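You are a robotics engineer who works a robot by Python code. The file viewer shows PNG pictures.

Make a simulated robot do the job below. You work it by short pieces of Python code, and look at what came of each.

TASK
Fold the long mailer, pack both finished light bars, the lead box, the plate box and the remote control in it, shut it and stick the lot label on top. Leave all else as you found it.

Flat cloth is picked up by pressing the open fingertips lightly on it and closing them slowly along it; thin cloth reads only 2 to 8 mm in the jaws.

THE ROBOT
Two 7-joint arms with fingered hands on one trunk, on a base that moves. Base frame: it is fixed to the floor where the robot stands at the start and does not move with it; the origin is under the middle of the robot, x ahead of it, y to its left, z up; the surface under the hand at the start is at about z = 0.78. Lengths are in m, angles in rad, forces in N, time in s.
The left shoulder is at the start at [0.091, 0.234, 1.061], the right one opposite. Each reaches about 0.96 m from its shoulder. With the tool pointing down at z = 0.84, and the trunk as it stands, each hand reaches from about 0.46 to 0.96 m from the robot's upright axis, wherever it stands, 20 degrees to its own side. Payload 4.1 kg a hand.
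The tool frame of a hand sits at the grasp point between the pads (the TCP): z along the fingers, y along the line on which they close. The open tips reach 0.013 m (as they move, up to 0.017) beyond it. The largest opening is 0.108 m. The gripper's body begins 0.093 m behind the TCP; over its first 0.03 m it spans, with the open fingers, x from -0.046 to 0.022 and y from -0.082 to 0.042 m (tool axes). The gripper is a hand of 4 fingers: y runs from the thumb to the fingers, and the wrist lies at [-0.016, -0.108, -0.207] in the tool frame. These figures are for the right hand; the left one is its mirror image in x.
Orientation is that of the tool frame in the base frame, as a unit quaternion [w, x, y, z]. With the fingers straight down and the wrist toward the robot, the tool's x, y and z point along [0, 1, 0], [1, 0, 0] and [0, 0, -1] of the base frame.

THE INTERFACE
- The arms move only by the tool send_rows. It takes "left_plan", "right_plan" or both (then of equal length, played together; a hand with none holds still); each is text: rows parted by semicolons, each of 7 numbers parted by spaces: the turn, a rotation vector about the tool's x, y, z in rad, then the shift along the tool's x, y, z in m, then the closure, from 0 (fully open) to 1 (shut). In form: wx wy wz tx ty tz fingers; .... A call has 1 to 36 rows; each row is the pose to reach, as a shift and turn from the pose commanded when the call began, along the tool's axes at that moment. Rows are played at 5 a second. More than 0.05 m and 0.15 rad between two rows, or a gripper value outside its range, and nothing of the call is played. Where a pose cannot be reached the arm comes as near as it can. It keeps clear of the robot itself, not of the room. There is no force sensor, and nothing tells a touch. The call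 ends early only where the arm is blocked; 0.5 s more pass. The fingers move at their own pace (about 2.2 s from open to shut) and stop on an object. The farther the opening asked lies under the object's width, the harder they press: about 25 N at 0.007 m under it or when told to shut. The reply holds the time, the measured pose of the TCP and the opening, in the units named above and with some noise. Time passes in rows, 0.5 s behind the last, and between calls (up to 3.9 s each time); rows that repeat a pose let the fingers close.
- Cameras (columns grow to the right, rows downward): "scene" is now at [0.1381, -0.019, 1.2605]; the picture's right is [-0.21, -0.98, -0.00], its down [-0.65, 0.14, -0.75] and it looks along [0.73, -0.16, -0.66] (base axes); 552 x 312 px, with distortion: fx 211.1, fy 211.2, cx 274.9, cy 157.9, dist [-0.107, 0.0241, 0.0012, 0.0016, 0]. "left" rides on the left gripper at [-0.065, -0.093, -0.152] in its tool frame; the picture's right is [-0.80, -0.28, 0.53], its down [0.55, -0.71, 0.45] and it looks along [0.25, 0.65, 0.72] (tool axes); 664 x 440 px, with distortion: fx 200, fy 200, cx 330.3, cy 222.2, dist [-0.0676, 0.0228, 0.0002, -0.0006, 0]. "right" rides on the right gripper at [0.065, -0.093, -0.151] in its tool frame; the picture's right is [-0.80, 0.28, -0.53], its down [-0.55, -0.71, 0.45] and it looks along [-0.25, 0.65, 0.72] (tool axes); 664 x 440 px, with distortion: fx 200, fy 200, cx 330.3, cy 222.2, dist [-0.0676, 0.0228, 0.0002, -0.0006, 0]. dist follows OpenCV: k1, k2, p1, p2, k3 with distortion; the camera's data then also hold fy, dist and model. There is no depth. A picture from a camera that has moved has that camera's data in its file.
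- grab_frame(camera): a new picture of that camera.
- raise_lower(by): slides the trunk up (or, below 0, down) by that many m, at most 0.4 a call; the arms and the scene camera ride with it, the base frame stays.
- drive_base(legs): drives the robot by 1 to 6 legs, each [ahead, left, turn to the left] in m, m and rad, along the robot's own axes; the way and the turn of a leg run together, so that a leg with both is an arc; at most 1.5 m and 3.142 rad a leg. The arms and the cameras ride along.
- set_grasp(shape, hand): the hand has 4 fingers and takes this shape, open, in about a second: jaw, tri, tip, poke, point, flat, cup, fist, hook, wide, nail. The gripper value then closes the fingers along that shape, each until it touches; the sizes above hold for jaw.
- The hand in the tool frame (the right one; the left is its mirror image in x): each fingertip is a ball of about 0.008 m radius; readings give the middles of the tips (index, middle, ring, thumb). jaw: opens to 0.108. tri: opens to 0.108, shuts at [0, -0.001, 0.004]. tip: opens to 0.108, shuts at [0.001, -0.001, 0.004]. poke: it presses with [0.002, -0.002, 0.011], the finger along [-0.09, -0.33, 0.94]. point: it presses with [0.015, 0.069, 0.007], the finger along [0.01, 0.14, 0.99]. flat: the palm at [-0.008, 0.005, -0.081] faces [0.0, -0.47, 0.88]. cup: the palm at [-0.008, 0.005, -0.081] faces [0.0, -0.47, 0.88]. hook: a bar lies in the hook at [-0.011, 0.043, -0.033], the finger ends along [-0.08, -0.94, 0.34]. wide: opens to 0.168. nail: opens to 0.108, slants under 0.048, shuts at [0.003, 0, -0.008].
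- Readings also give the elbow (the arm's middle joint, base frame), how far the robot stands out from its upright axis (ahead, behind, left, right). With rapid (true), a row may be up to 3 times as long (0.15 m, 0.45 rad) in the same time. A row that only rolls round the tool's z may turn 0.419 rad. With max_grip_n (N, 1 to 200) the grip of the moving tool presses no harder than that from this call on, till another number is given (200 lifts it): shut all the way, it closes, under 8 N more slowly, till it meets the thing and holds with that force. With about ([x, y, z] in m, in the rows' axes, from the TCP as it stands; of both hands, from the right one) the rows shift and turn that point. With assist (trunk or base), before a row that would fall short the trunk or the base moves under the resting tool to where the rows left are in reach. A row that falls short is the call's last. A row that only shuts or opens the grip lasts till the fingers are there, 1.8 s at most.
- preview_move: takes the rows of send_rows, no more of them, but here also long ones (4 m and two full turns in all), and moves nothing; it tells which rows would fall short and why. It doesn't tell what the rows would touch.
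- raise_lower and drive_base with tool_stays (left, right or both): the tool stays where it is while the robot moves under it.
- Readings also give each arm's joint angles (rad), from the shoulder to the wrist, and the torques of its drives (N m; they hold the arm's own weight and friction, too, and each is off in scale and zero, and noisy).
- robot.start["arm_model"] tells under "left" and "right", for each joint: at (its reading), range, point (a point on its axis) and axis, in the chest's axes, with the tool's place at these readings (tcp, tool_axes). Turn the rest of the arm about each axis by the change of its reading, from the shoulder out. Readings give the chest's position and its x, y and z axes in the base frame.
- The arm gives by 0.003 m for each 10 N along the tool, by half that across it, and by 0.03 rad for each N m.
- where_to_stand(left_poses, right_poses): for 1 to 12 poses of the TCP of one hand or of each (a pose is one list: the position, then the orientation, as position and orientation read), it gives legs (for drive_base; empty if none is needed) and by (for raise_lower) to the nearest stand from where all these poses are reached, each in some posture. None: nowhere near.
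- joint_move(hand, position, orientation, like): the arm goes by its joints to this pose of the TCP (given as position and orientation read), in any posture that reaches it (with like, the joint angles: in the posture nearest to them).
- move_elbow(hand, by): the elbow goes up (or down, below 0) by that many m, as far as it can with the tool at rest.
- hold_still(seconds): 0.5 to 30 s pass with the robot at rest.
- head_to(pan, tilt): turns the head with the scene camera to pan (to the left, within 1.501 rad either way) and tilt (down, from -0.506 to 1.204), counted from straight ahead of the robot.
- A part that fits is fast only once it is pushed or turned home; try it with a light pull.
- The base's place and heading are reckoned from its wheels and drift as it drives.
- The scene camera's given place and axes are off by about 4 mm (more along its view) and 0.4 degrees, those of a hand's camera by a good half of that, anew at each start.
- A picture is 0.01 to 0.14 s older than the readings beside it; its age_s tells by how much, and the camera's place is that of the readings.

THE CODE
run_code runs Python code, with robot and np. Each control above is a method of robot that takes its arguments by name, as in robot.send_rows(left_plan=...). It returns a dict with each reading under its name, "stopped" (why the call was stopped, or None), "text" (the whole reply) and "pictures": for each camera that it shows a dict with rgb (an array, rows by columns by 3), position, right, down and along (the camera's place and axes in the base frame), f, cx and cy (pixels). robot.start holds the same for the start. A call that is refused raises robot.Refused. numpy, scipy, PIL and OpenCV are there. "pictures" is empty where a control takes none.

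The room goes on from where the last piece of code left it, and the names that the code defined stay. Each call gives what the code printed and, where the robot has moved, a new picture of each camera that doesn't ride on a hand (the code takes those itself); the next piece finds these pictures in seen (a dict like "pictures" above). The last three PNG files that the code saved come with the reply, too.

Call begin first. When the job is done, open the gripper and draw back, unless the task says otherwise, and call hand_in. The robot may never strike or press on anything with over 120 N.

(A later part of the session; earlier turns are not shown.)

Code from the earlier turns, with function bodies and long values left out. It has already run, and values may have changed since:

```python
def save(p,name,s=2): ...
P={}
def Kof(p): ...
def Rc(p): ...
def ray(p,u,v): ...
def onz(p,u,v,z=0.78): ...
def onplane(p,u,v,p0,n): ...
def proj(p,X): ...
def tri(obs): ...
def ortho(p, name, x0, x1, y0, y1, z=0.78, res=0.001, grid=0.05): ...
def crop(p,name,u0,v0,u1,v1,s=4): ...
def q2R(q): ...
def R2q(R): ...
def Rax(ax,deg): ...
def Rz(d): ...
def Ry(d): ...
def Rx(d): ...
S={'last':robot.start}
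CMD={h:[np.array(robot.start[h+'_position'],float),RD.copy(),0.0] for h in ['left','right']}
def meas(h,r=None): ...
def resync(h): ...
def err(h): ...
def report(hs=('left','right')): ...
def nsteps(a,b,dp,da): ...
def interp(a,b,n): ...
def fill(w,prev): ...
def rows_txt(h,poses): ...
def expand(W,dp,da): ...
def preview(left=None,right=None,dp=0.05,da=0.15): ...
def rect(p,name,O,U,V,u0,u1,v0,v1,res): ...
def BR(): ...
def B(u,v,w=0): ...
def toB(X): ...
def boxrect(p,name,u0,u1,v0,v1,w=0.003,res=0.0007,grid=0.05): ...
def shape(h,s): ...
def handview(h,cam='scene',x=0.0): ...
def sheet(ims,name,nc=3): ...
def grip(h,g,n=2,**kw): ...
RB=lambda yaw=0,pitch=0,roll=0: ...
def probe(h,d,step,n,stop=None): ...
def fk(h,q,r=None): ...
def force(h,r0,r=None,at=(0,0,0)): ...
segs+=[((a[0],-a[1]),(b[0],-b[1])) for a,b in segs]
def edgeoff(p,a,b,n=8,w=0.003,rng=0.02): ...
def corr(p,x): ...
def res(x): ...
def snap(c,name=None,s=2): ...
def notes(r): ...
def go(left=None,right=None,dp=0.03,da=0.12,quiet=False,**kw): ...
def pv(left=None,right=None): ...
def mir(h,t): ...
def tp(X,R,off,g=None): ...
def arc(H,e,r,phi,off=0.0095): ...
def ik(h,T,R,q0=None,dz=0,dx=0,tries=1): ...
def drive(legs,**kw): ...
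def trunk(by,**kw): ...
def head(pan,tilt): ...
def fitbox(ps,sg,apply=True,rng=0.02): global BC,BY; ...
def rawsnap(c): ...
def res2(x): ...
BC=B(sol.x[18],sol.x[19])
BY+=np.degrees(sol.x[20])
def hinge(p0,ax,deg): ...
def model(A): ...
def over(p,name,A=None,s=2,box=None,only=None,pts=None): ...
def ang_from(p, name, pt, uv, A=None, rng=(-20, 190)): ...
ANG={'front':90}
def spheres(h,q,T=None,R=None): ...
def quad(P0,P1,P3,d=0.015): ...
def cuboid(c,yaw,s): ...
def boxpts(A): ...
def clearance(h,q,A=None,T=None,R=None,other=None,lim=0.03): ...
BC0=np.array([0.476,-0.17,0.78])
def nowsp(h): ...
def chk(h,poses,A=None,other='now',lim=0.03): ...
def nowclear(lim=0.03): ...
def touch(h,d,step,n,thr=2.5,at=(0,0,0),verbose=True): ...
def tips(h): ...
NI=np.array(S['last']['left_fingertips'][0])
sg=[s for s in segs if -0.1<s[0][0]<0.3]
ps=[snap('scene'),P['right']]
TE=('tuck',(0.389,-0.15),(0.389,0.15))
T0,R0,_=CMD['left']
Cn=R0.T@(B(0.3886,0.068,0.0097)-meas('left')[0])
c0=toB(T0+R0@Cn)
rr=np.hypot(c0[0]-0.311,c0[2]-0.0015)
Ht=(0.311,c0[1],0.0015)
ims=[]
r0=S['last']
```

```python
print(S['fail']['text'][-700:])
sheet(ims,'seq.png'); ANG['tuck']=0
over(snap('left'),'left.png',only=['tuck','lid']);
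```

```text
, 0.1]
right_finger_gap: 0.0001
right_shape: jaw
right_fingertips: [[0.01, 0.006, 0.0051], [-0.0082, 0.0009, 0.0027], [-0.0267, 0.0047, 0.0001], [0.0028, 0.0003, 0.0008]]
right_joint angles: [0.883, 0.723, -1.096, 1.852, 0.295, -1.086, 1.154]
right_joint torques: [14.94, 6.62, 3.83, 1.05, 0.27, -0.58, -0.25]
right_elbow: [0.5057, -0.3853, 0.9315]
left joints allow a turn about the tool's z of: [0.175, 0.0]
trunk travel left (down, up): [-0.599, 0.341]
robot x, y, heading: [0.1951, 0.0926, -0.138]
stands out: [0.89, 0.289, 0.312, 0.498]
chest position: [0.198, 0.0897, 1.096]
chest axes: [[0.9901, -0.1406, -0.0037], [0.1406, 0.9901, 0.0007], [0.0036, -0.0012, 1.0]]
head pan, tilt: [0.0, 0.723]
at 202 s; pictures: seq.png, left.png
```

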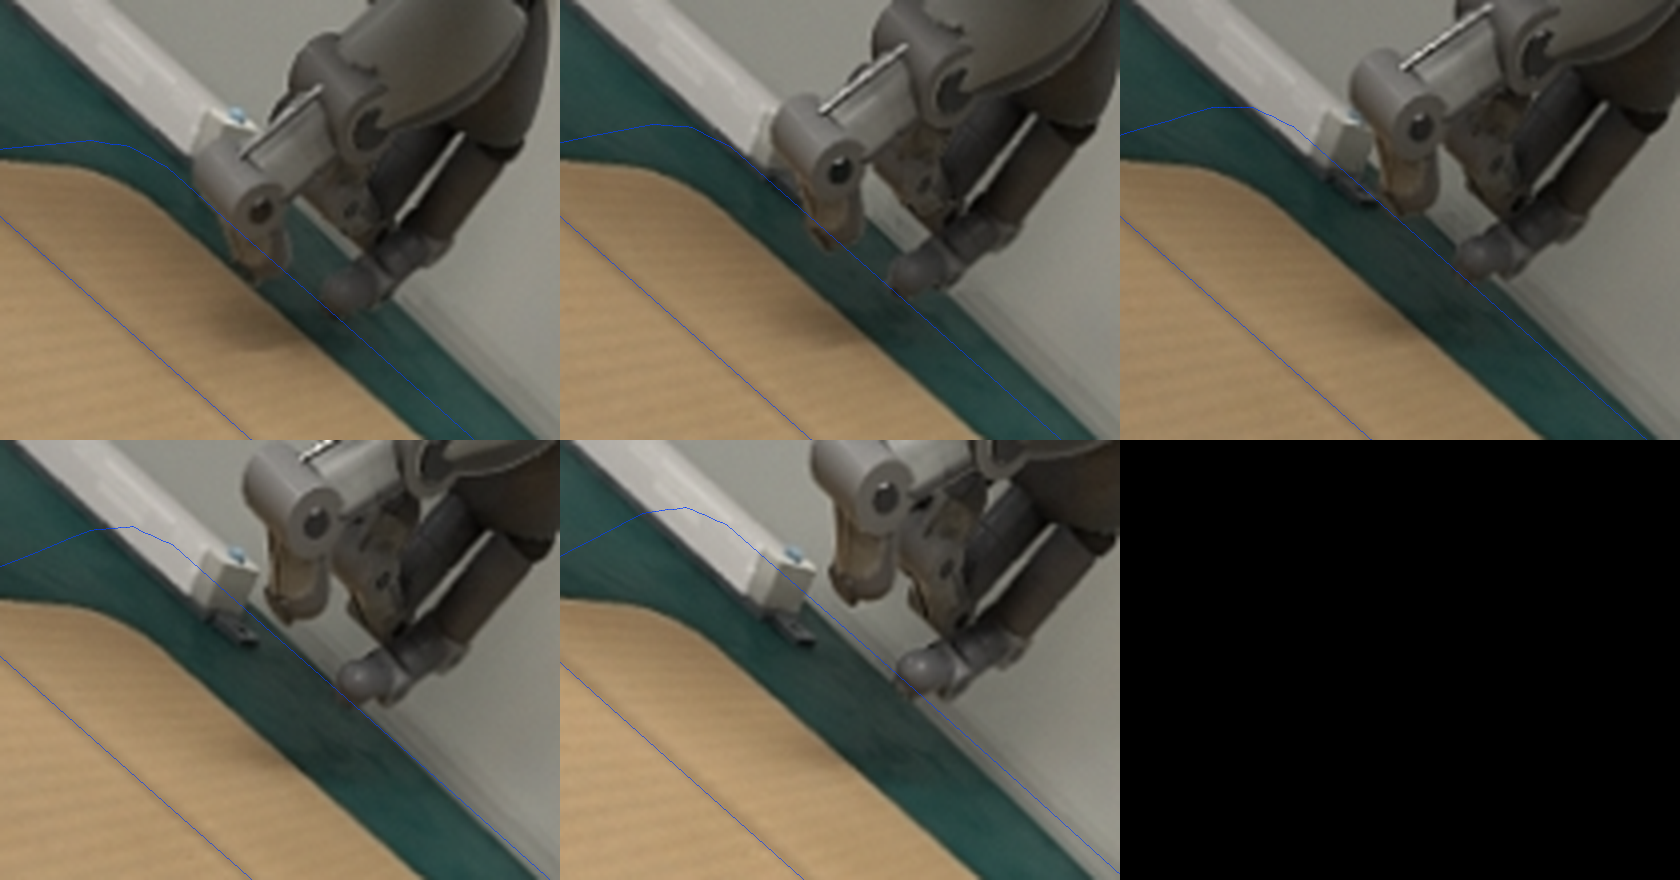

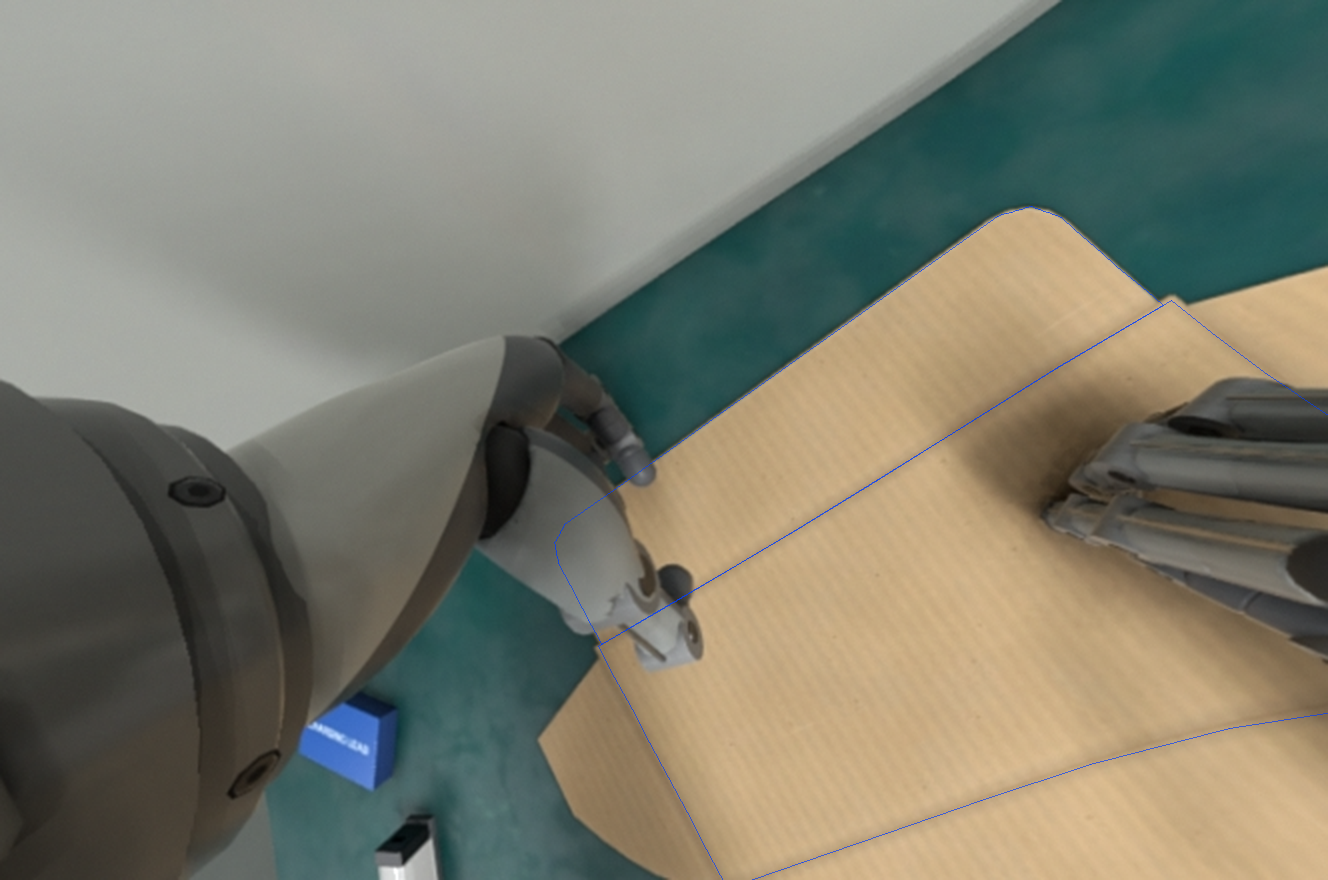

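```python
Rn=RB(0,-10)
go(left=[tp(B(0.40,0.10,0.07),Rn,NI)],right=[(B(0.245,-0.09,0.03),)],quiet=True)
o=chk('right',[(B(0.25,-0.02,0.007),RB(25,15))])
chk('left',[tp(B(0.405,0.03,0.01),Rn,NI),tp(B(0.36,0.03,0.06),Rn,NI)],other=o)
go(right=[(B(0.25,-0.02,0.03),RB(25,15))],quiet=True); go(right=[(B(0.25,-0.02,0.005),)],dp=0.005)
fitbox([snap('scene'),snap('right')],[s for s in segs if s[0][0]>-0.1])
go(left=[tp(B(0.404,0.03,0.05),Rn,NI),tp(B(0.404,0.03,0.0135),Rn,NI)]); nowclear()
touch('left',(0,0,-1),0.0015,6,thr=3.5); print(tips('left')[0])
touch('left',(-1,0,0),0.002,13,thr=11); print(tips('left')[0])
over(snap('left'),'left.png',s=5,box=(250,170,500,350),only=['tuck']);
```

```text
0 ikerr 0.0 margin 0.74 [ 0.9  0.6 -1.1  1.8  0.4 -1.   1. ] {}
0 ikerr 0.0 margin 0.73 [ 1.4  0.3 -1.4  0.9  1.2 -1.1  1. ] {}
1 ikerr 0.0 margin 0.81 [ 1.5  0.5 -1.4  1.3  1.1 -1.2  1.2] {}
right pos [ 0.8954 -0.0245  0.7938] err mm [-0.5  0.8  8.8] deg [-0.  -0.4  0. ] gap 0.0001 q [ 0.95  0.64 -1.14  1.78  0.37 -0.98  1.02]
fit n 135 du,dv mm [0.6176 0.0059] deg 0.08196244856200503 rms 0.8893603237307144
left pos [1.0227 0.0115 0.792 ] err mm [-3.   0.   0.4] deg [-0.2  0.3 -0.1] gap 0.0425 q [ 1.44  0.36 -1.46  0.94  1.2  -1.07  1.03]
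left {}
right {}
  cmd [374.3  30.5   8.6] err [-1.7 -0.5  2. ] F [-0.3 -0.1  0.5]
  cmd [374.3  30.5   7.1] err [-1.4  0.1  1.2] F [-0.8  0.2  1. ]
  cmd [374.3  30.5   5.6] err [-2.9 -0.5  1.2] F [-0.9  0.3  1.3]
  cmd [374.3  30.5   4.1] err [-0.8 -0.4  2. ] F [-0.6  0.4  2. ]
  cmd [374.3  30.5   2.6] err [-2.2 -0.4  2.9] F [0.3 0.1 4.7]
[0.402  0.03   0.0095]
  cmd [370.3  30.5   2.6] err [-0.4 -0.9  3.7] F [-0.3 -0.4 -0.3]
  cmd [368.3  30.5   2.6] err [-1.3 -0.3  2.7] F [-0.3 -0.5 -1.8]
  cmd [366.3  30.5   2.6] err [-1.3 -0.3  4.8] F [ 0.2 -0.5 -1.1]
  cmd [364.3  30.5   2.6] err [-1.  -0.2  3.6] F [-1.  -0.6 -2.9]
  cmd [362.3  30.5   2.6] err [-0.9 -0.2  3.3] F [ 0.5 -0.7 -0.5]
  cmd [360.3  30.5   2.6] err [-0.8 -0.   3.7] F [ 1.7 -0.9 -1. ]
  cmd [358.3  30.5   2.6] err [-1.2 -0.9  5.9] F [ 4.7 -1.6 -1.3]
  cmd [356.3  30.5   2.6] err [ 0.  -0.7  4.6] F [ 7.7 -1.9 -1.5]
  cmd [354.3  30.5   2.6] err [ 0.4 -0.6  4.1] F [12.4 -2.2 -0.5]
[0.3883 0.0299 0.008 ]
at 221 s; pictures: scene, left.png
```

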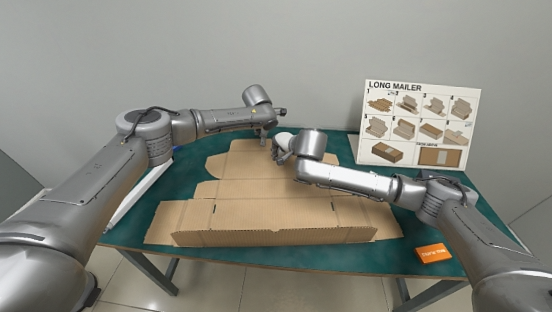

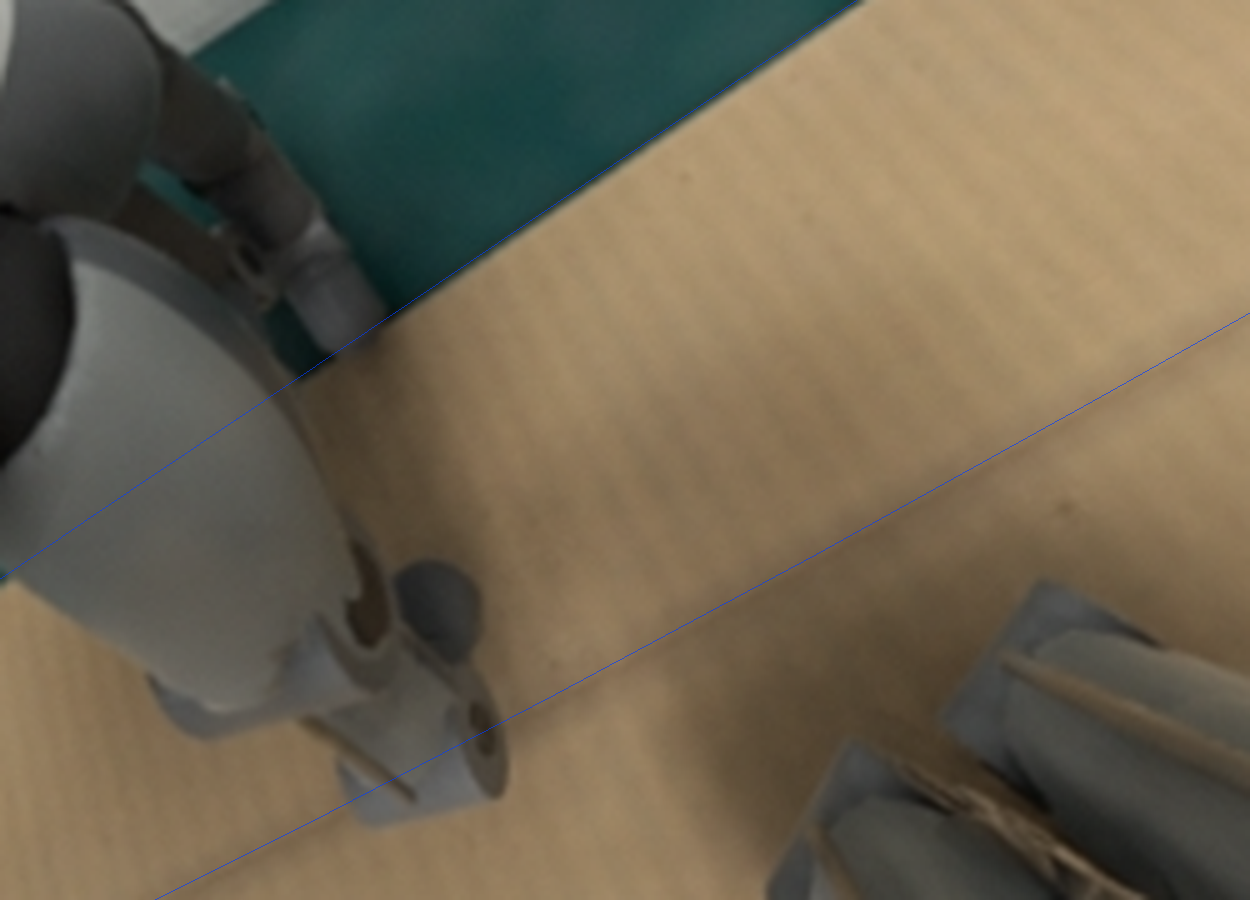

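```python
T0,R0,_=CMD['left']; Cn=np.array([-0.0005,0.0285,0.0003])
c0=toB(T0+R0@Cn); rr=c0[0]-0.311-0.001; print(c0,rr)
Ht=(0.311,c0[1],0.0015); ims=[]
r0=S['last']
for a,dp_ in [(5,0),(12,0),(20,0),(28,3),(36,6),(44,10)]:
    go(left=[tp(arc(Ht,(1,0,0),rr,a,off=0),Rax(BR()@[0,-1,0],dp_)@R0,Cn)],dp=0.003,quiet=True)
    print(a,np.round(tips('left')[0]*1000,1),np.round(force('left',r0)@BR(),1))
    ANG['tuck']=a
    ims.append(over(snap('left'),None,s=2,box=(250,130,520,360),only=['tuck','lid']))
sheet(ims,'seq.png'); nowclear()
over(snap('right'),'right.png',only=['tuck','lid']);
```

```text
[ 0.3823  0.03   -0.0026] 0.07033844690190538
5 [387.2  33.3  19. ] [ 1.2  3.8 -5.8]
12 [374.8  30.8  26.5] [-13.9   2.4  -5.4]
20 [375.5  29.9  36.5] [-13.9   2.5  -5.4]
28 [370.8  28.9  44.7] [-13.6   3.1  -6.3]
36 [366.1  29.   51.8] [-14.8   4.3  -4.6]
44 [360.6  29.9  59.3] [-15.5   5.4  -4. ]
left {}
right {}
at 228 s; pictures: scene, seq.png, right.png
```

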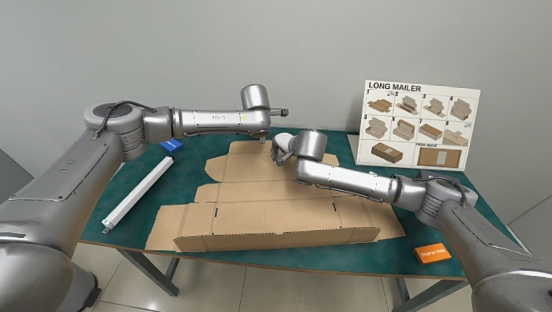

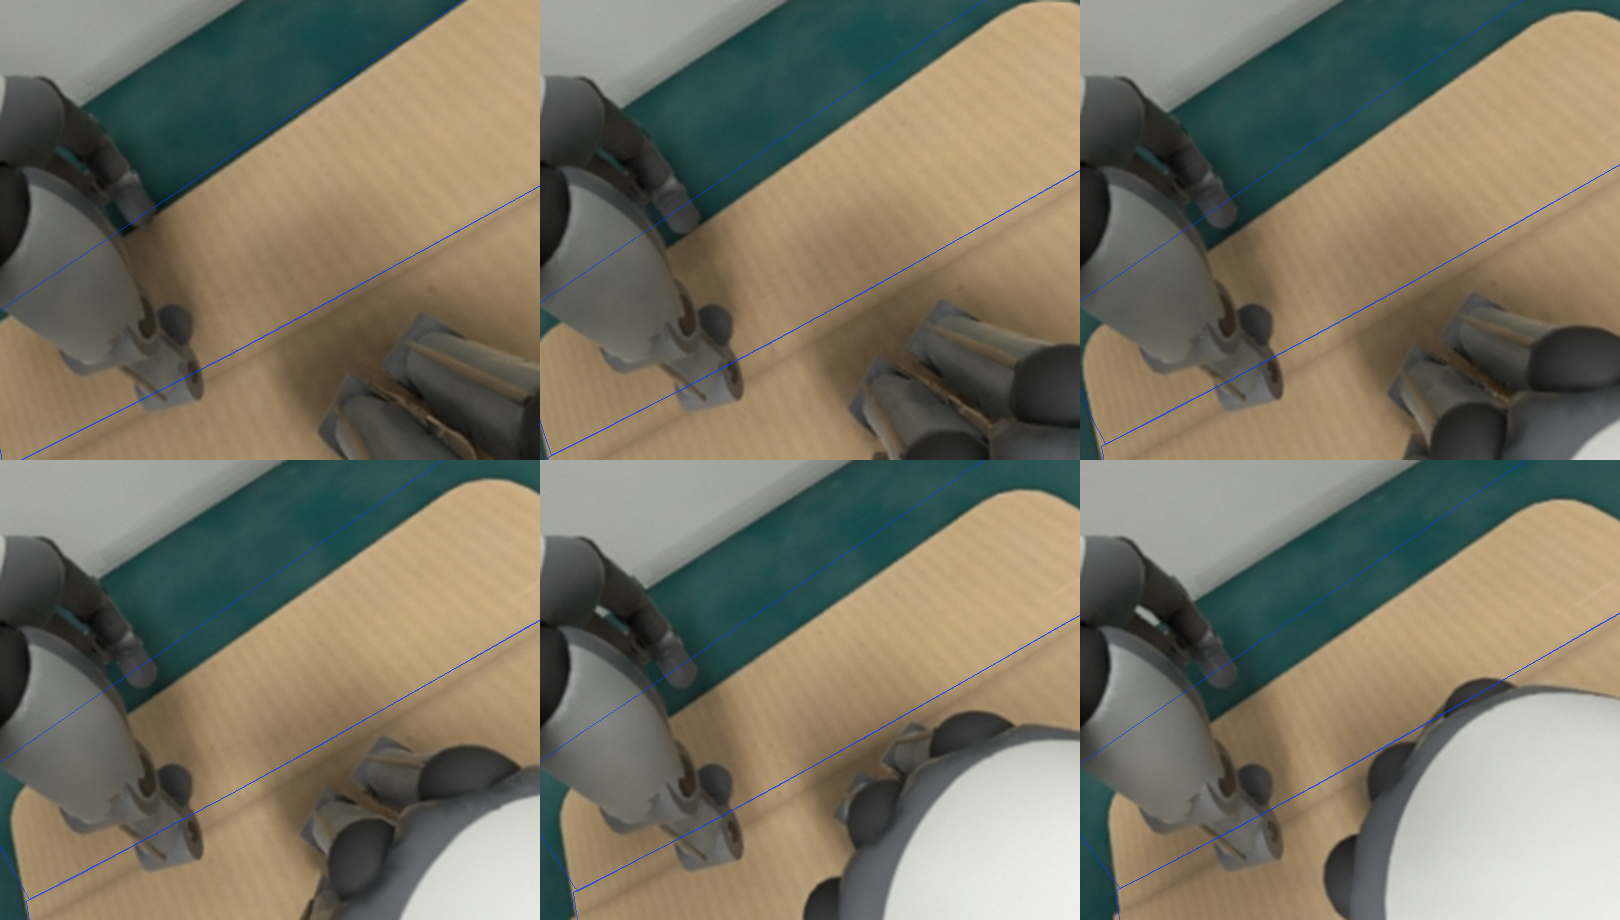

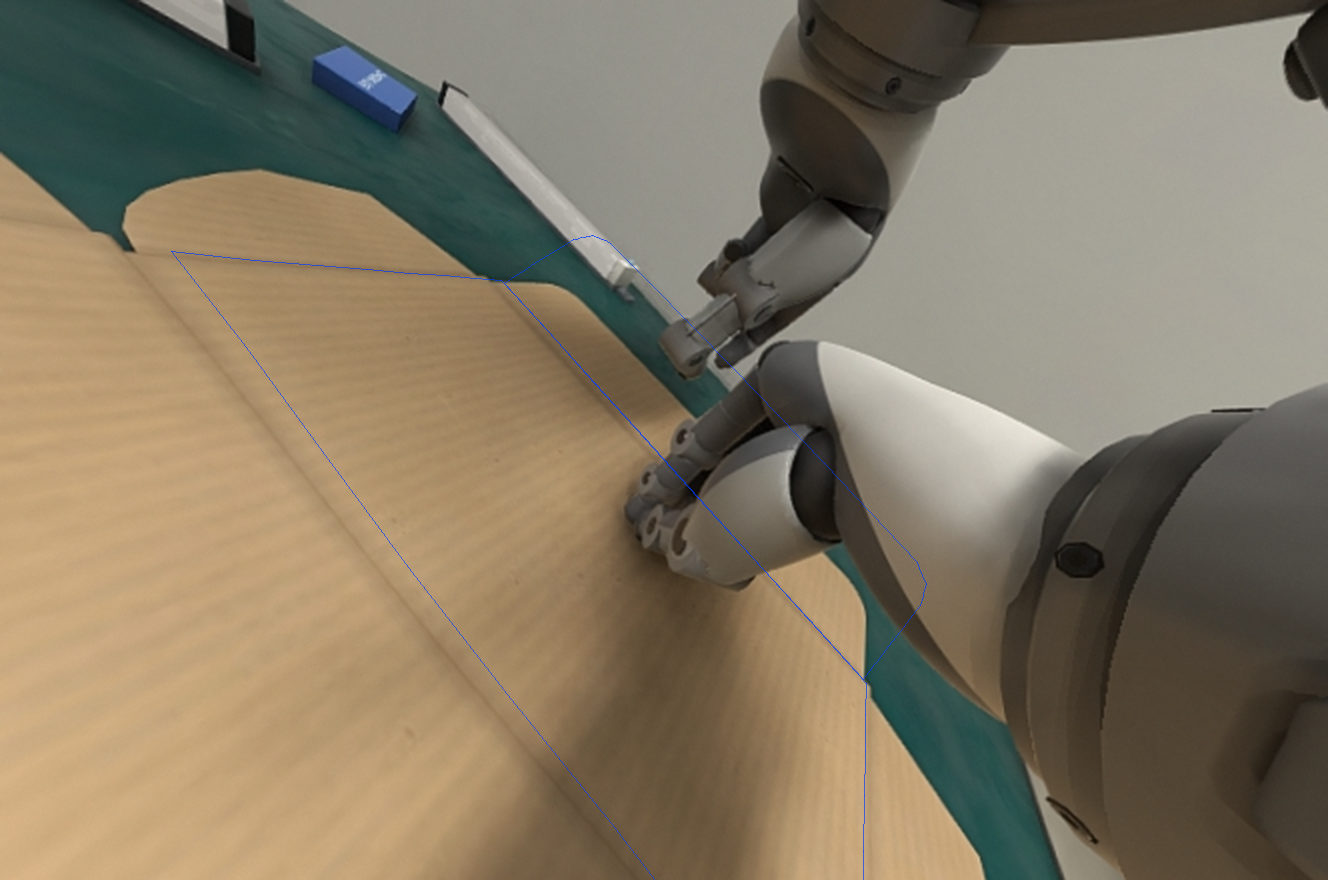

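```python
ANG={'front':90}
go(left=[(B(0.33,0.06,0.12),RB(0,0)),(B(0.2,0.25,0.2),RB(-20,0))],right=[(CMD['right'][0]+[0,0,0.03],),(B(0.18,-0.1,0.17),RB(20,0))])
drive([[-0.25,0,0],[0,0,-0.085]])
shape('left','jaw'); shape('right','jaw')
ps=[snap(c) for c in ['scene','left','right']]
sg=[s for s in segs if s[0][0]>-0.1]
fitbox(ps,sg);fitbox(ps,sg); print(BC,BY)
def T_(ut,vt,w=0): return BC0+Rz(-12.8)@np.array([ut,vt,w],float)
def toT(X): return (np.array(X)-BC0)@Rz(-12.8)
print(toT(BC), toT([*S['last']['robot x, y, heading'][:2],0]))
over(P['scene'],'scene.png',s=3,pts=[T_(0,v) for v in np.arange(-0.45,0.85,0.1)]);
```

```text
left pos [0.8753 0.2473 0.9837] err mm [-1.4 -1.5  3.7] deg [-0.   0.3 -0.1] gap 0.0427 q [ 1.46  1.36 -1.32  2.1   1.26 -1.01  0.89]
right pos [ 0.8192 -0.0961  0.9504] err mm [1.  0.8 0.4] deg [-0.1  0.2  0.2] gap 0.0001 q [ 1.21  0.91 -0.98  2.09  1.   -1.4   1.01]
[] None [-0.0451, 0.1257, -0.226]
fit n 244 du,dv mm [-4.0337 -8.5583] deg 1.570677262384257 rms 3.840073286223084
fit n 261 du,dv mm [-0.2926 -0.1918] deg 0.051123399518828334 rms 1.8794506166812752
[0.6451 0.0141 0.78  ] -4.70373284709864
[0.1241 0.217  0.    ] [-0.5738  0.1729 -0.78  ]
at 237 s; pictures: scene, scene.png
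```

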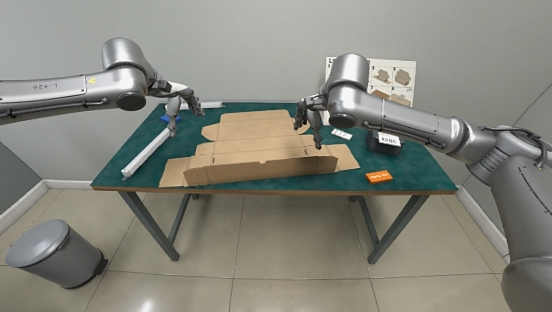

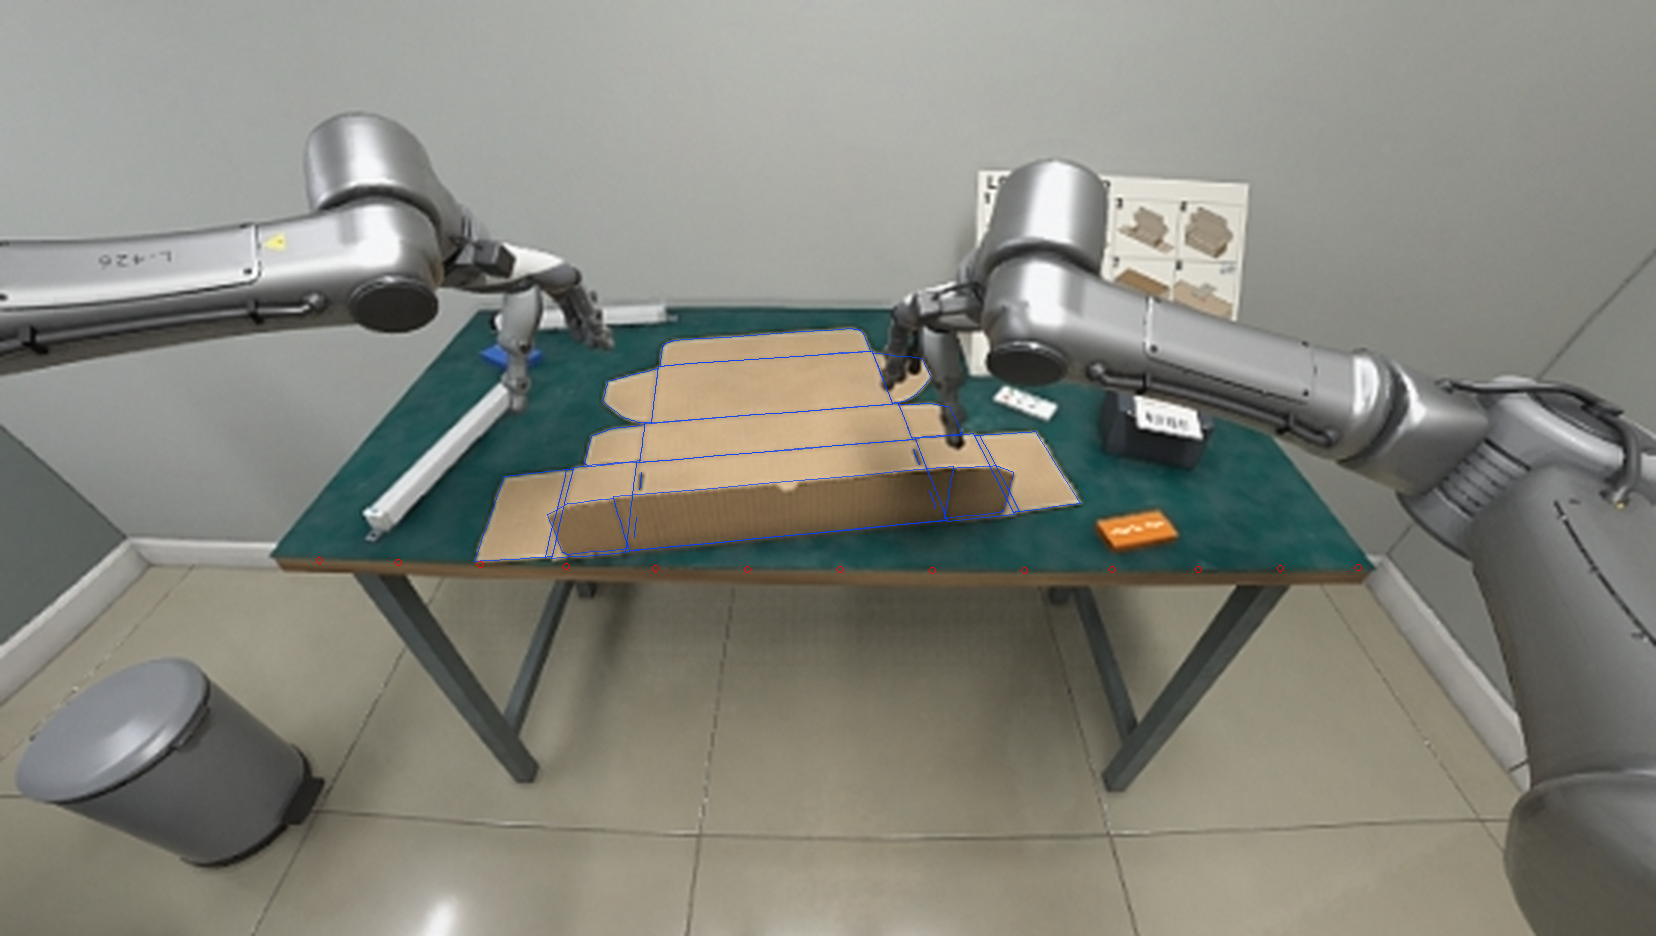

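```python
go(right=[(B(-0.0765,-0.04,0.14),RB(0),0.5),(B(-0.0765,-0.04,0.06),RB(0),0.5)],dp=0.02); nowclear()
grip('right',1.0,max_grip_n=15); report(['right']); print(tips('right'))
def rel(h): return toB(CMD[h][0]), BR().T@CMD[h][1]
pb,Rb=rel('right')
BC=T_(0.015,0.25); BY=-12.8
pv(right=[(B(*pb),BR()@Rb)])
go(right=[(B(*pb),BR()@Rb)],dp=0.008,da=0.02)
ps=[snap(c) for c in ['scene','left','right']]
fitbox(ps,sg); print(toT(BC),BY)
over(P['scene'],'scene.png',s=3,pts=[T_(0,v) for v in np.arange(-0.45,0.85,0.1)]);
```

```text
right pos [ 0.5678 -0.0211  0.8384] err mm [ 2.3 -1.7 -1.6] deg [-0.2  0.   0.3] gap 0.0538 q [ 1.15  0.62 -1.19  2.    0.65 -1.53  1.4 ]
left {}
right {}
right pos [ 0.5672 -0.021   0.8397] err mm [ 1.7 -1.6 -0.3] deg [-0.1 -0.1  0.4] gap 0.0 q [ 1.15  0.62 -1.19  2.    0.65 -1.53  1.4 ]
[[-0.0731 -0.0319  0.0557]
 [-0.0713 -0.0516  0.0556]
 [-0.0719 -0.0683  0.0604]
 [-0.0859 -0.0403  0.0573]]
1 rows: ['every row is in reach']
right pos [0.4655 0.0473 0.8386] err mm [ 2.9 -1.1 -1.4] deg [ 0.1 -0.2  0.3] gap 0.0 q [ 1.2   0.49 -1.33  2.25  0.62 -1.86  1.83]
fit n 211 du,dv mm [ 4.5542 -2.4667] deg -2.1326464734875157 rms 1.2169138823445977
[0.0196 0.2475 0.    ] -14.932646473487516
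at 246 s; pictures: scene, scene.png
```

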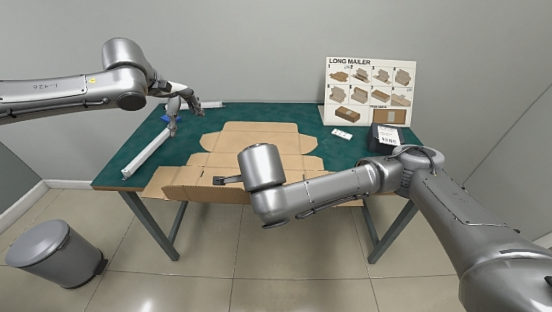

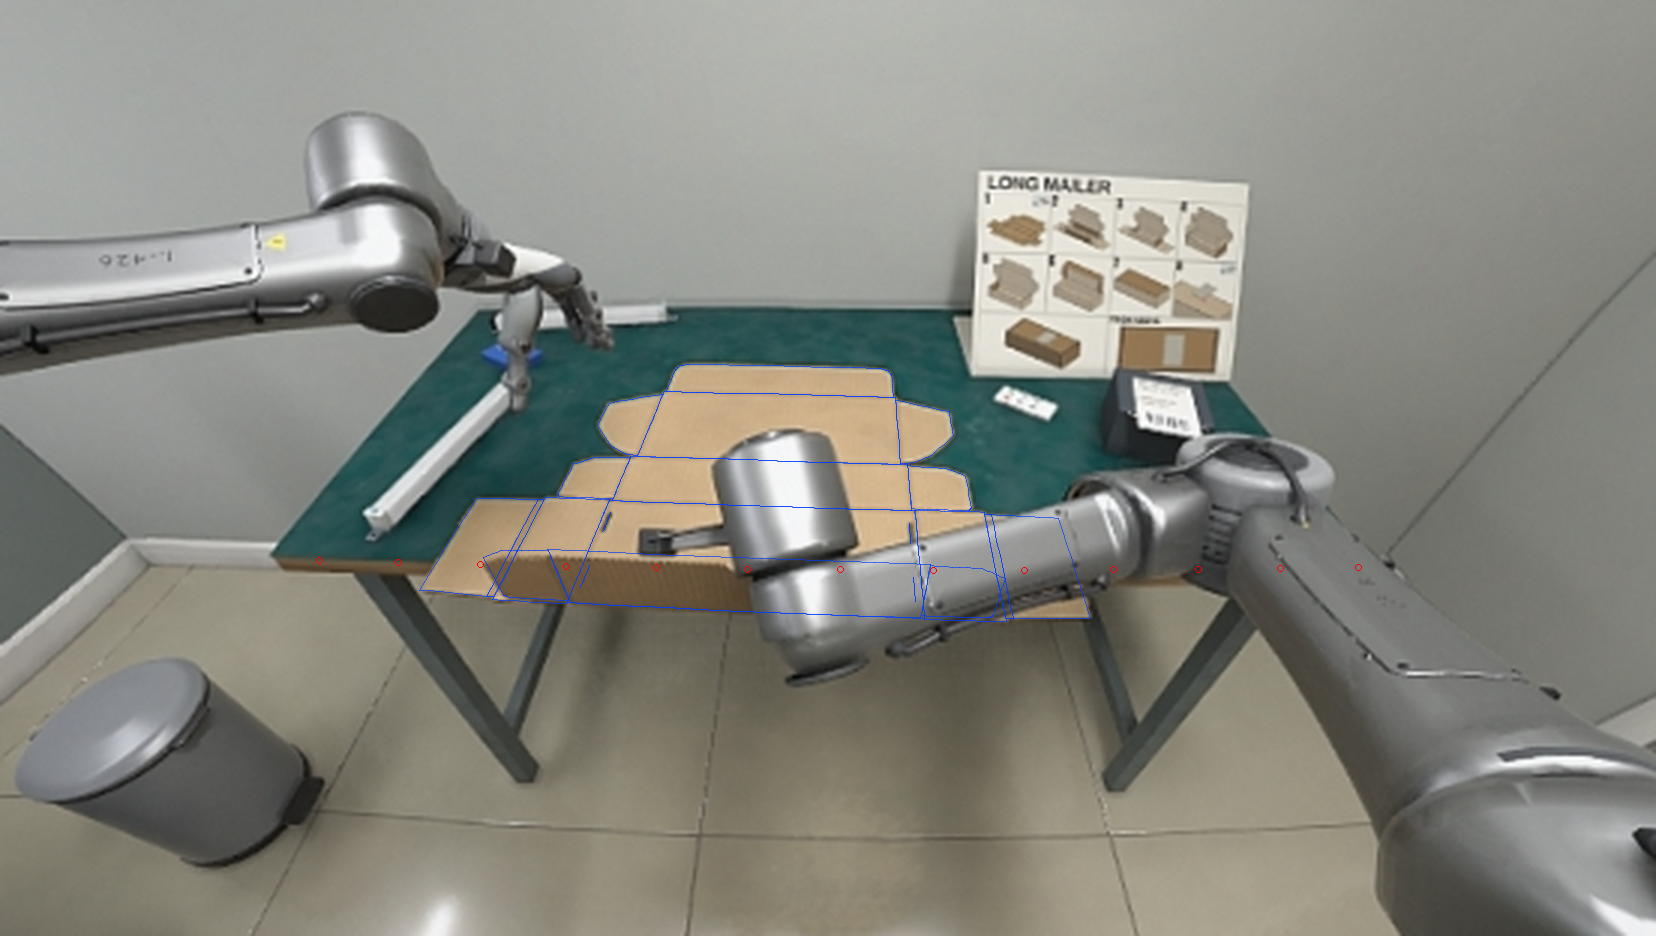

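```python
pb,Rb=rel('right'); BC=T_(0.015,0.25); BY=-12.8
go(right=[(B(*pb),BR()@Rb)],dp=0.004,da=0.01)
grip('right',0.5); go(right=[(CMD['right'][0]+[0,0,0.07],),(B(0.0,-0.3,0.16),RB(0))],left=[(),(B(0.08,0.1,0.16),RB(-60))])
print(toT([*S['last']['robot x, y, heading'][:2],0]))
drive([[0.075,0.075,0]]); print(toT([*S['last']['robot x, y, heading'][:2],0]))
shape('left','hook'); print(S['last']['left_fingertips'])
grip('right',1.0)
go(left=[(B(0.05,0.0,0.2),RB(-90))])
ps=[snap(c) for c in ['scene','left','right']]
fitbox(ps,sg); print(toT(BC),BY)
handview('left',x=-0.005).save('hands.png')
over(P['scene'],'scene.png',s=3,pts=[T_(0,v) for v in np.arange(-0.45,0.85,0.1)]);
```

```text
right pos [0.4612 0.0475 0.8377] err mm [ 1.8 -1.1 -2.3] deg [ 0.1 -0.2 -0. ] gap 0.0 q [ 1.25  0.52 -1.38  2.27  0.65 -1.8   1.86]
left pos [0.6466 0.1512 0.9396] err mm [ 0.4  0.9 -0.4] deg [0.3 0.2 0.2] gap 0.1047 q [ 1.4   1.15 -1.25  1.84  1.73 -0.89 -0.08]
right pos [ 0.4818 -0.223   0.9401] err mm [ 2.3 -0.9  0.1] deg [0.2 0.1 0.1] gap 0.0539 q [ 1.22  1.27 -1.16  2.35  0.94 -1.37  1.43]
[-0.5738  0.1729 -0.78  ]
[] None [0.046, 0.1755, -0.225]
[-0.4959  0.2416 -0.78  ]
[[-0.0088, 0.0505, -0.0135], [0.0109, 0.0439, -0.0076], [0.0294, 0.037, -0.0166], [-0.0121, 0.0449, -0.02]]
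left pos [0.5978 0.0599 0.978 ] err mm [ 3.   0.5 -2. ] deg [-0.1 -0.1  0.1] gap 0.04 q [ 1.51  0.9  -1.18  1.97  1.86 -0.99 -0.22]
fit n 203 du,dv mm [-0.7349 -3.1098] deg -1.9221292393225178 rms 1.9823499286402297
[0.0143 0.2469 0.    ] -14.722129239322518
at 263 s; pictures: scene, hands.png, scene.png
```

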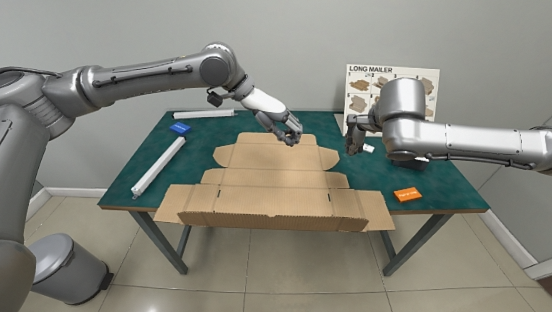

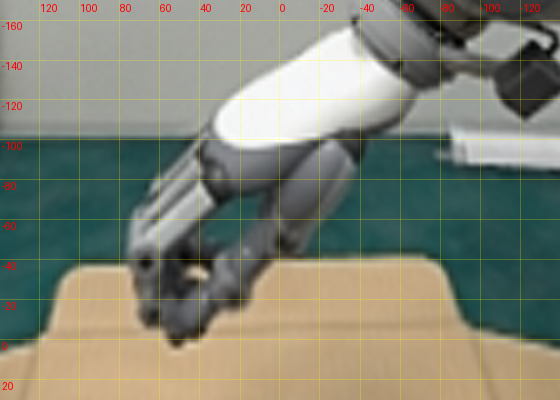

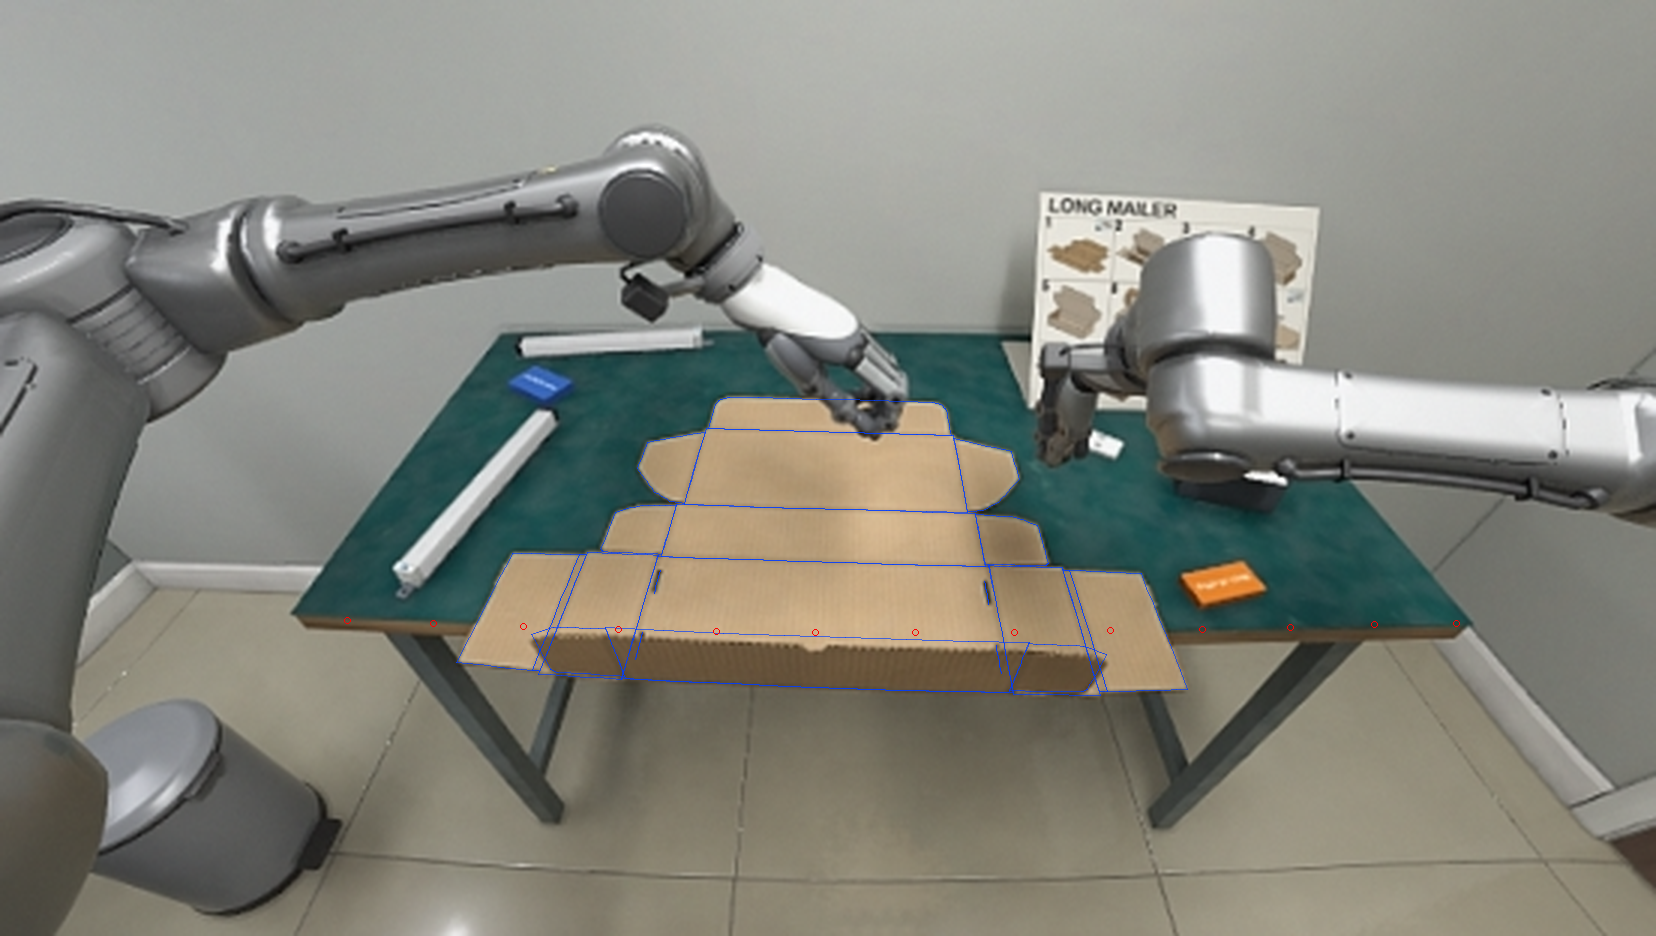

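```python
ANG={'front':86}
shape('left','poke'); POKE=np.array([0.0029,0.0004,0.0032]); pk=mir('left',POKE); print(S['last']['left_fingertips'])
go(left=[(B(0.1,0.1,0.15),RB(0,-15))],right=[(B(-0.02,-0.31,0.14),RB(30,-15))],quiet=True)
drive([[0.10,0,0]]); print(toB([*S['last']['robot x, y, heading'][:2],0]))
ps=[snap(c) for c in ['scene','left','right']]
fitbox(ps,sg); print(toT(BC),BY, toB(T_(0,-0.06)),toB(T_(0,0.56)))
Rp=RB(0,-25)
o=chk('right',[(B(-0.055,-0.315,0.005),RB(20,-20))])
chk('left',[tp(B(0.41,0.07,0.011),Rp,pk),tp(B(0.375,0.07,0.011),Rp,pk),tp(B(0.30,0.07,0.07),RB(0,-10),pk)],other=o)
pv(right=[(B(-0.055,-0.315,0.05),RB(20,-20)),(B(-0.055,-0.315,0.0),RB(20,-20))])
pv(left=[tp(B(0.41,0.07,0.08),Rp,pk),tp(B(0.41,0.07,0.011),Rp,pk)])
```

```text
[[-0.0023, 0.0065, 0.0051], [0.01, -0.0031, -0.047], [0.0274, -0.0067, -0.0569], [-0.0076, -0.0004, -0.0432]]
[] None [0.1377, 0.1602, -0.222]
[-0.4171 -0.0138 -0.78  ]
fit n 239 du,dv mm [-0.5248  0.1907] deg -0.009180534014664695 rms 0.9611889259504749
[0.0137 0.2471 0.    ] -14.731309773337182 [-0.0034 -0.3074  0.    ] [-0.0243  0.3123  0.    ]
0 ikerr 4.1 margin 0.00 [ 0.   0.7 -0.1  2.5  0.9 -2.   0.4] {}
0 ikerr 1.8 margin 0.33 [ 1.5  0.1 -1.4  0.4  1.6 -1.2  0.5] {}
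1 ikerr 0.0 margin 0.69 [ 1.4  0.3 -1.3  0.7  1.4 -1.3  0.7] {}
2 ikerr 0.0 margin 0.80 [ 1.5  0.7 -1.5  1.6  1.1 -1.2  1.3] {}
2 rows: ['right hand would fall short: row 1, 2 (row 1: joint 4 at its end (1 is at the shoulder); short by 0.116 m and 0.14 rad; another posture of the arm reaches the last pose; with assist the robot looks for a place from which the rows are in reach)']
3 rows: ['left hand would fall short: row 2, 3 (row 2: the arm is stretched; short by 0.013 m and 0.017 rad; no clear posture reaches the last pose from here; it does with the base 0.1 m ahead and 0.0 to the left; it does with the tool turned by [-0.14, -0.506, 0.0] rad about the base axes; with assist the robot looks for a place from which the rows are in reach)']
at 269 s; pictures: scene
```

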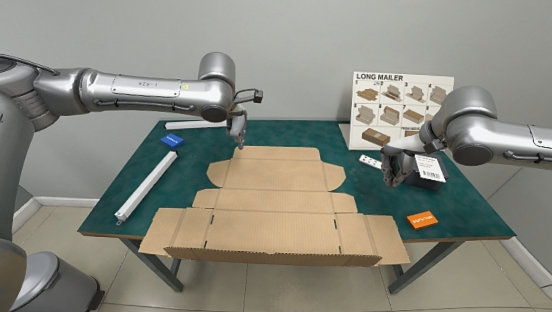

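```python
go(left=[(B(0.15,0.25,0.17),RB(10,-15))],quiet=True)
drive([[0,0,-0.42]]); head(0.40,0.85)
ps=[snap(c) for c in ['scene','left','right']]
fitbox(ps,sg); print(toT(BC),BY)
o=chk('right',[(B(-0.055,-0.315,0.005),RB(0,-15))])
chk('left',[tp(B(0.41,0.07,0.011),Rp,pk),tp(B(0.375,0.07,0.011),Rp,pk),tp(B(0.30,0.07,0.07),RB(0,-10),pk)],other=o)
pv(right=[(B(-0.055,-0.315,0.07),RB(0,-15)),(B(-0.055,-0.315,0.0),RB(0,-15))])
pv(left=[tp(B(0.41,0.07,0.08),Rp,pk),tp(B(0.41,0.07,0.011),Rp,pk)])
```

```text
[] None [0.1367, 0.1597, -0.659]
fit n 215 du,dv mm [ 0.1529 -2.1475] deg -0.1973683664578938 rms 0.9218939817985596
[0.0138 0.2449 0.    ] -14.928678139795077
0 ikerr 0.0 margin 0.02 [ 1.2  1.1 -1.5  2.5  0.8 -1.3  1.4] {}
0 ikerr 0.0 margin 0.78 [ 1.2  1.  -1.3  1.3  1.4 -1.2  1. ] {}
1 ikerr 0.0 margin 0.79 [ 1.2  1.1 -1.4  1.5  1.4 -1.2  1.1] {}
2 ikerr 0.0 margin 0.46 [ 1.2  1.3 -1.3  2.   1.  -1.2  1.5] {}
2 rows: ['every row is in reach']
3 rows: ['every row is in reach']
at 275 s; pictures: scene
```

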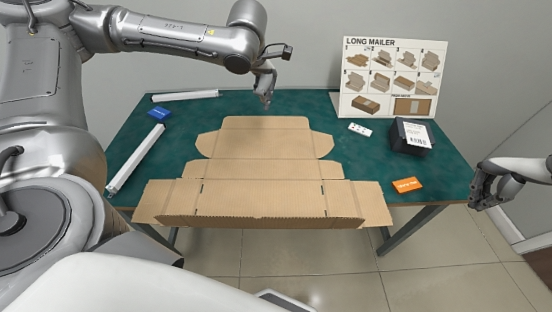

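```python
Rp=RB(0,-28)
go(left=[tp(B(0.415,0.07,0.08),Rp,pk),tp(B(0.415,0.07,0.015),Rp,pk)],right=[(B(-0.055,-0.315,0.10),RB(0,-15)),(B(-0.055,-0.315,0.025),RB(0,-15))]); nowclear()
print(tips('left'))
go(right=[(B(-0.055,-0.315,0.009),)],dp=0.002)
over(snap('scene'),'scene.png',s=3); over(snap('left'),'left.png');
```

```text
left pos [0.9389 0.0258 0.8734] err mm [-25.7  -3.2  75.4] deg [-0.5 -1.6 -1.9] gap 0.0 q [ 1.43  1.12 -1.48  1.42  1.57 -1.27  0.97]
right pos [ 0.3916 -0.2645  0.8886] err mm [-17.9 -40.1  83.6] deg [0.5 0.9 2. ] gap 0.0004 q [ 2.25  1.11 -2.55  2.52  0.88 -0.55  1.58]
Traceback (most recent call last):
  File "code42", line 3, in <module>
    go(left=[tp(B(0.415,0.07,0.08),Rp,pk),tp(B(0.415,0.07,0.015),Rp,pk)],right=[(B(-0.055,-0.315,0.10),RB(0,-15)),(B(-0.055,-0.315,0.025),RB(0,-15))]); nowclear()
    ~~^^^^^^^^^^^^^^^^^^^^^^^^^^^^^^^^^^^^^^^^^^^^^^^^^^^^^^^^^^^^^^^^^^^^^^^^^^^^^^^^^^^^^^^^^^^^^^^^^^^^^^^^^^^^^^^^^^^^^^^^^^^^^^^^^^^^^^^^^^^^^^^^
  File "code13", line 25, in go
    raise RuntimeError('move ended early: %s %s'%(r['stopped'],big))
RuntimeError: move ended early: None ['left', 'right']
at 279 s; pictures: scene
```

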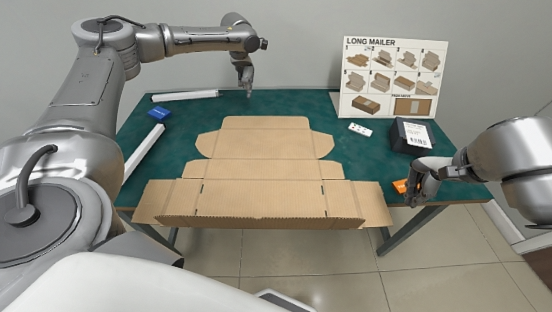

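```python
r=S['fail']; print([k for k in r.keys()]); print({k:r[k] for k in r if 'short' in k or 'joints' in k or 'elbow' in k})
print(toB(meas('right')[0]))
for yaw,pit in [(0,-15),(-30,-15),(-30,-30),(30,-30),(60,-10),(0,-35)]:
    q,e,m=ik('right',B(-0.055,-0.315,0.01),RB(yaw,pit),q0=[0.9,1,-0.9,2.2,0.8,-1.5,1.2]); print(yaw,pit,np.round(q,2),round(e,2),round(m,2))
```

```text
['stopped', 'text', 'time_s', 'left_position', 'left_orientation', 'left_finger_gap', 'left_shape', 'left_fingertips', 'left_joint angles', 'left_joint torques', 'left_elbow', 'right_position', 'right_orientation', 'right_finger_gap', 'right_shape', 'right_fingertips', 'right_joint angles', 'right_joint torques', 'right_elbow', 'right hand out of reach, approached as far as the arm can', "left joints allow a turn about the tool's z of", "right joints allow a turn about the tool's z of", 'trunk travel left (down, up)', 'robot x, y, heading', 'stands out', 'chest position', 'chest axes', 'head pan, tilt', 'pictures']
{'left_elbow': [0.7312, 0.3224, 1.1589], 'right_elbow': [0.1194, -0.3792, 1.3576], "left joints allow a turn about the tool's z of": [1.222, -1.396], "right joints allow a turn about the tool's z of": [0.0, -0.349]}
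[-0.0619 -0.3583  0.1086]
0 -15 [ 0.78  0.94 -1.06  2.49  0.79 -1.57  1.16] 0.0 0.02
-30 -15 [ 0.91  0.93 -1.22  2.51  0.77 -1.73  1.79] 0.01 0.0
-30 -30 [ 1.21  1.02 -1.43  2.39  1.17 -1.42  1.77] 0.0 0.13
30 -30 [ 1.32  0.99 -1.52  2.35  1.24 -1.23  0.75] 0.0 0.17
60 -10 [ 0.91  1.1  -1.12  2.4   1.26 -1.09  0.01] 0.0 0.11
0 -35 [ 1.19  0.96 -1.36  2.3   1.29 -1.43  1.19] 0.01 0.21
at 279 s; pictures: none, as the robot has not moved
```

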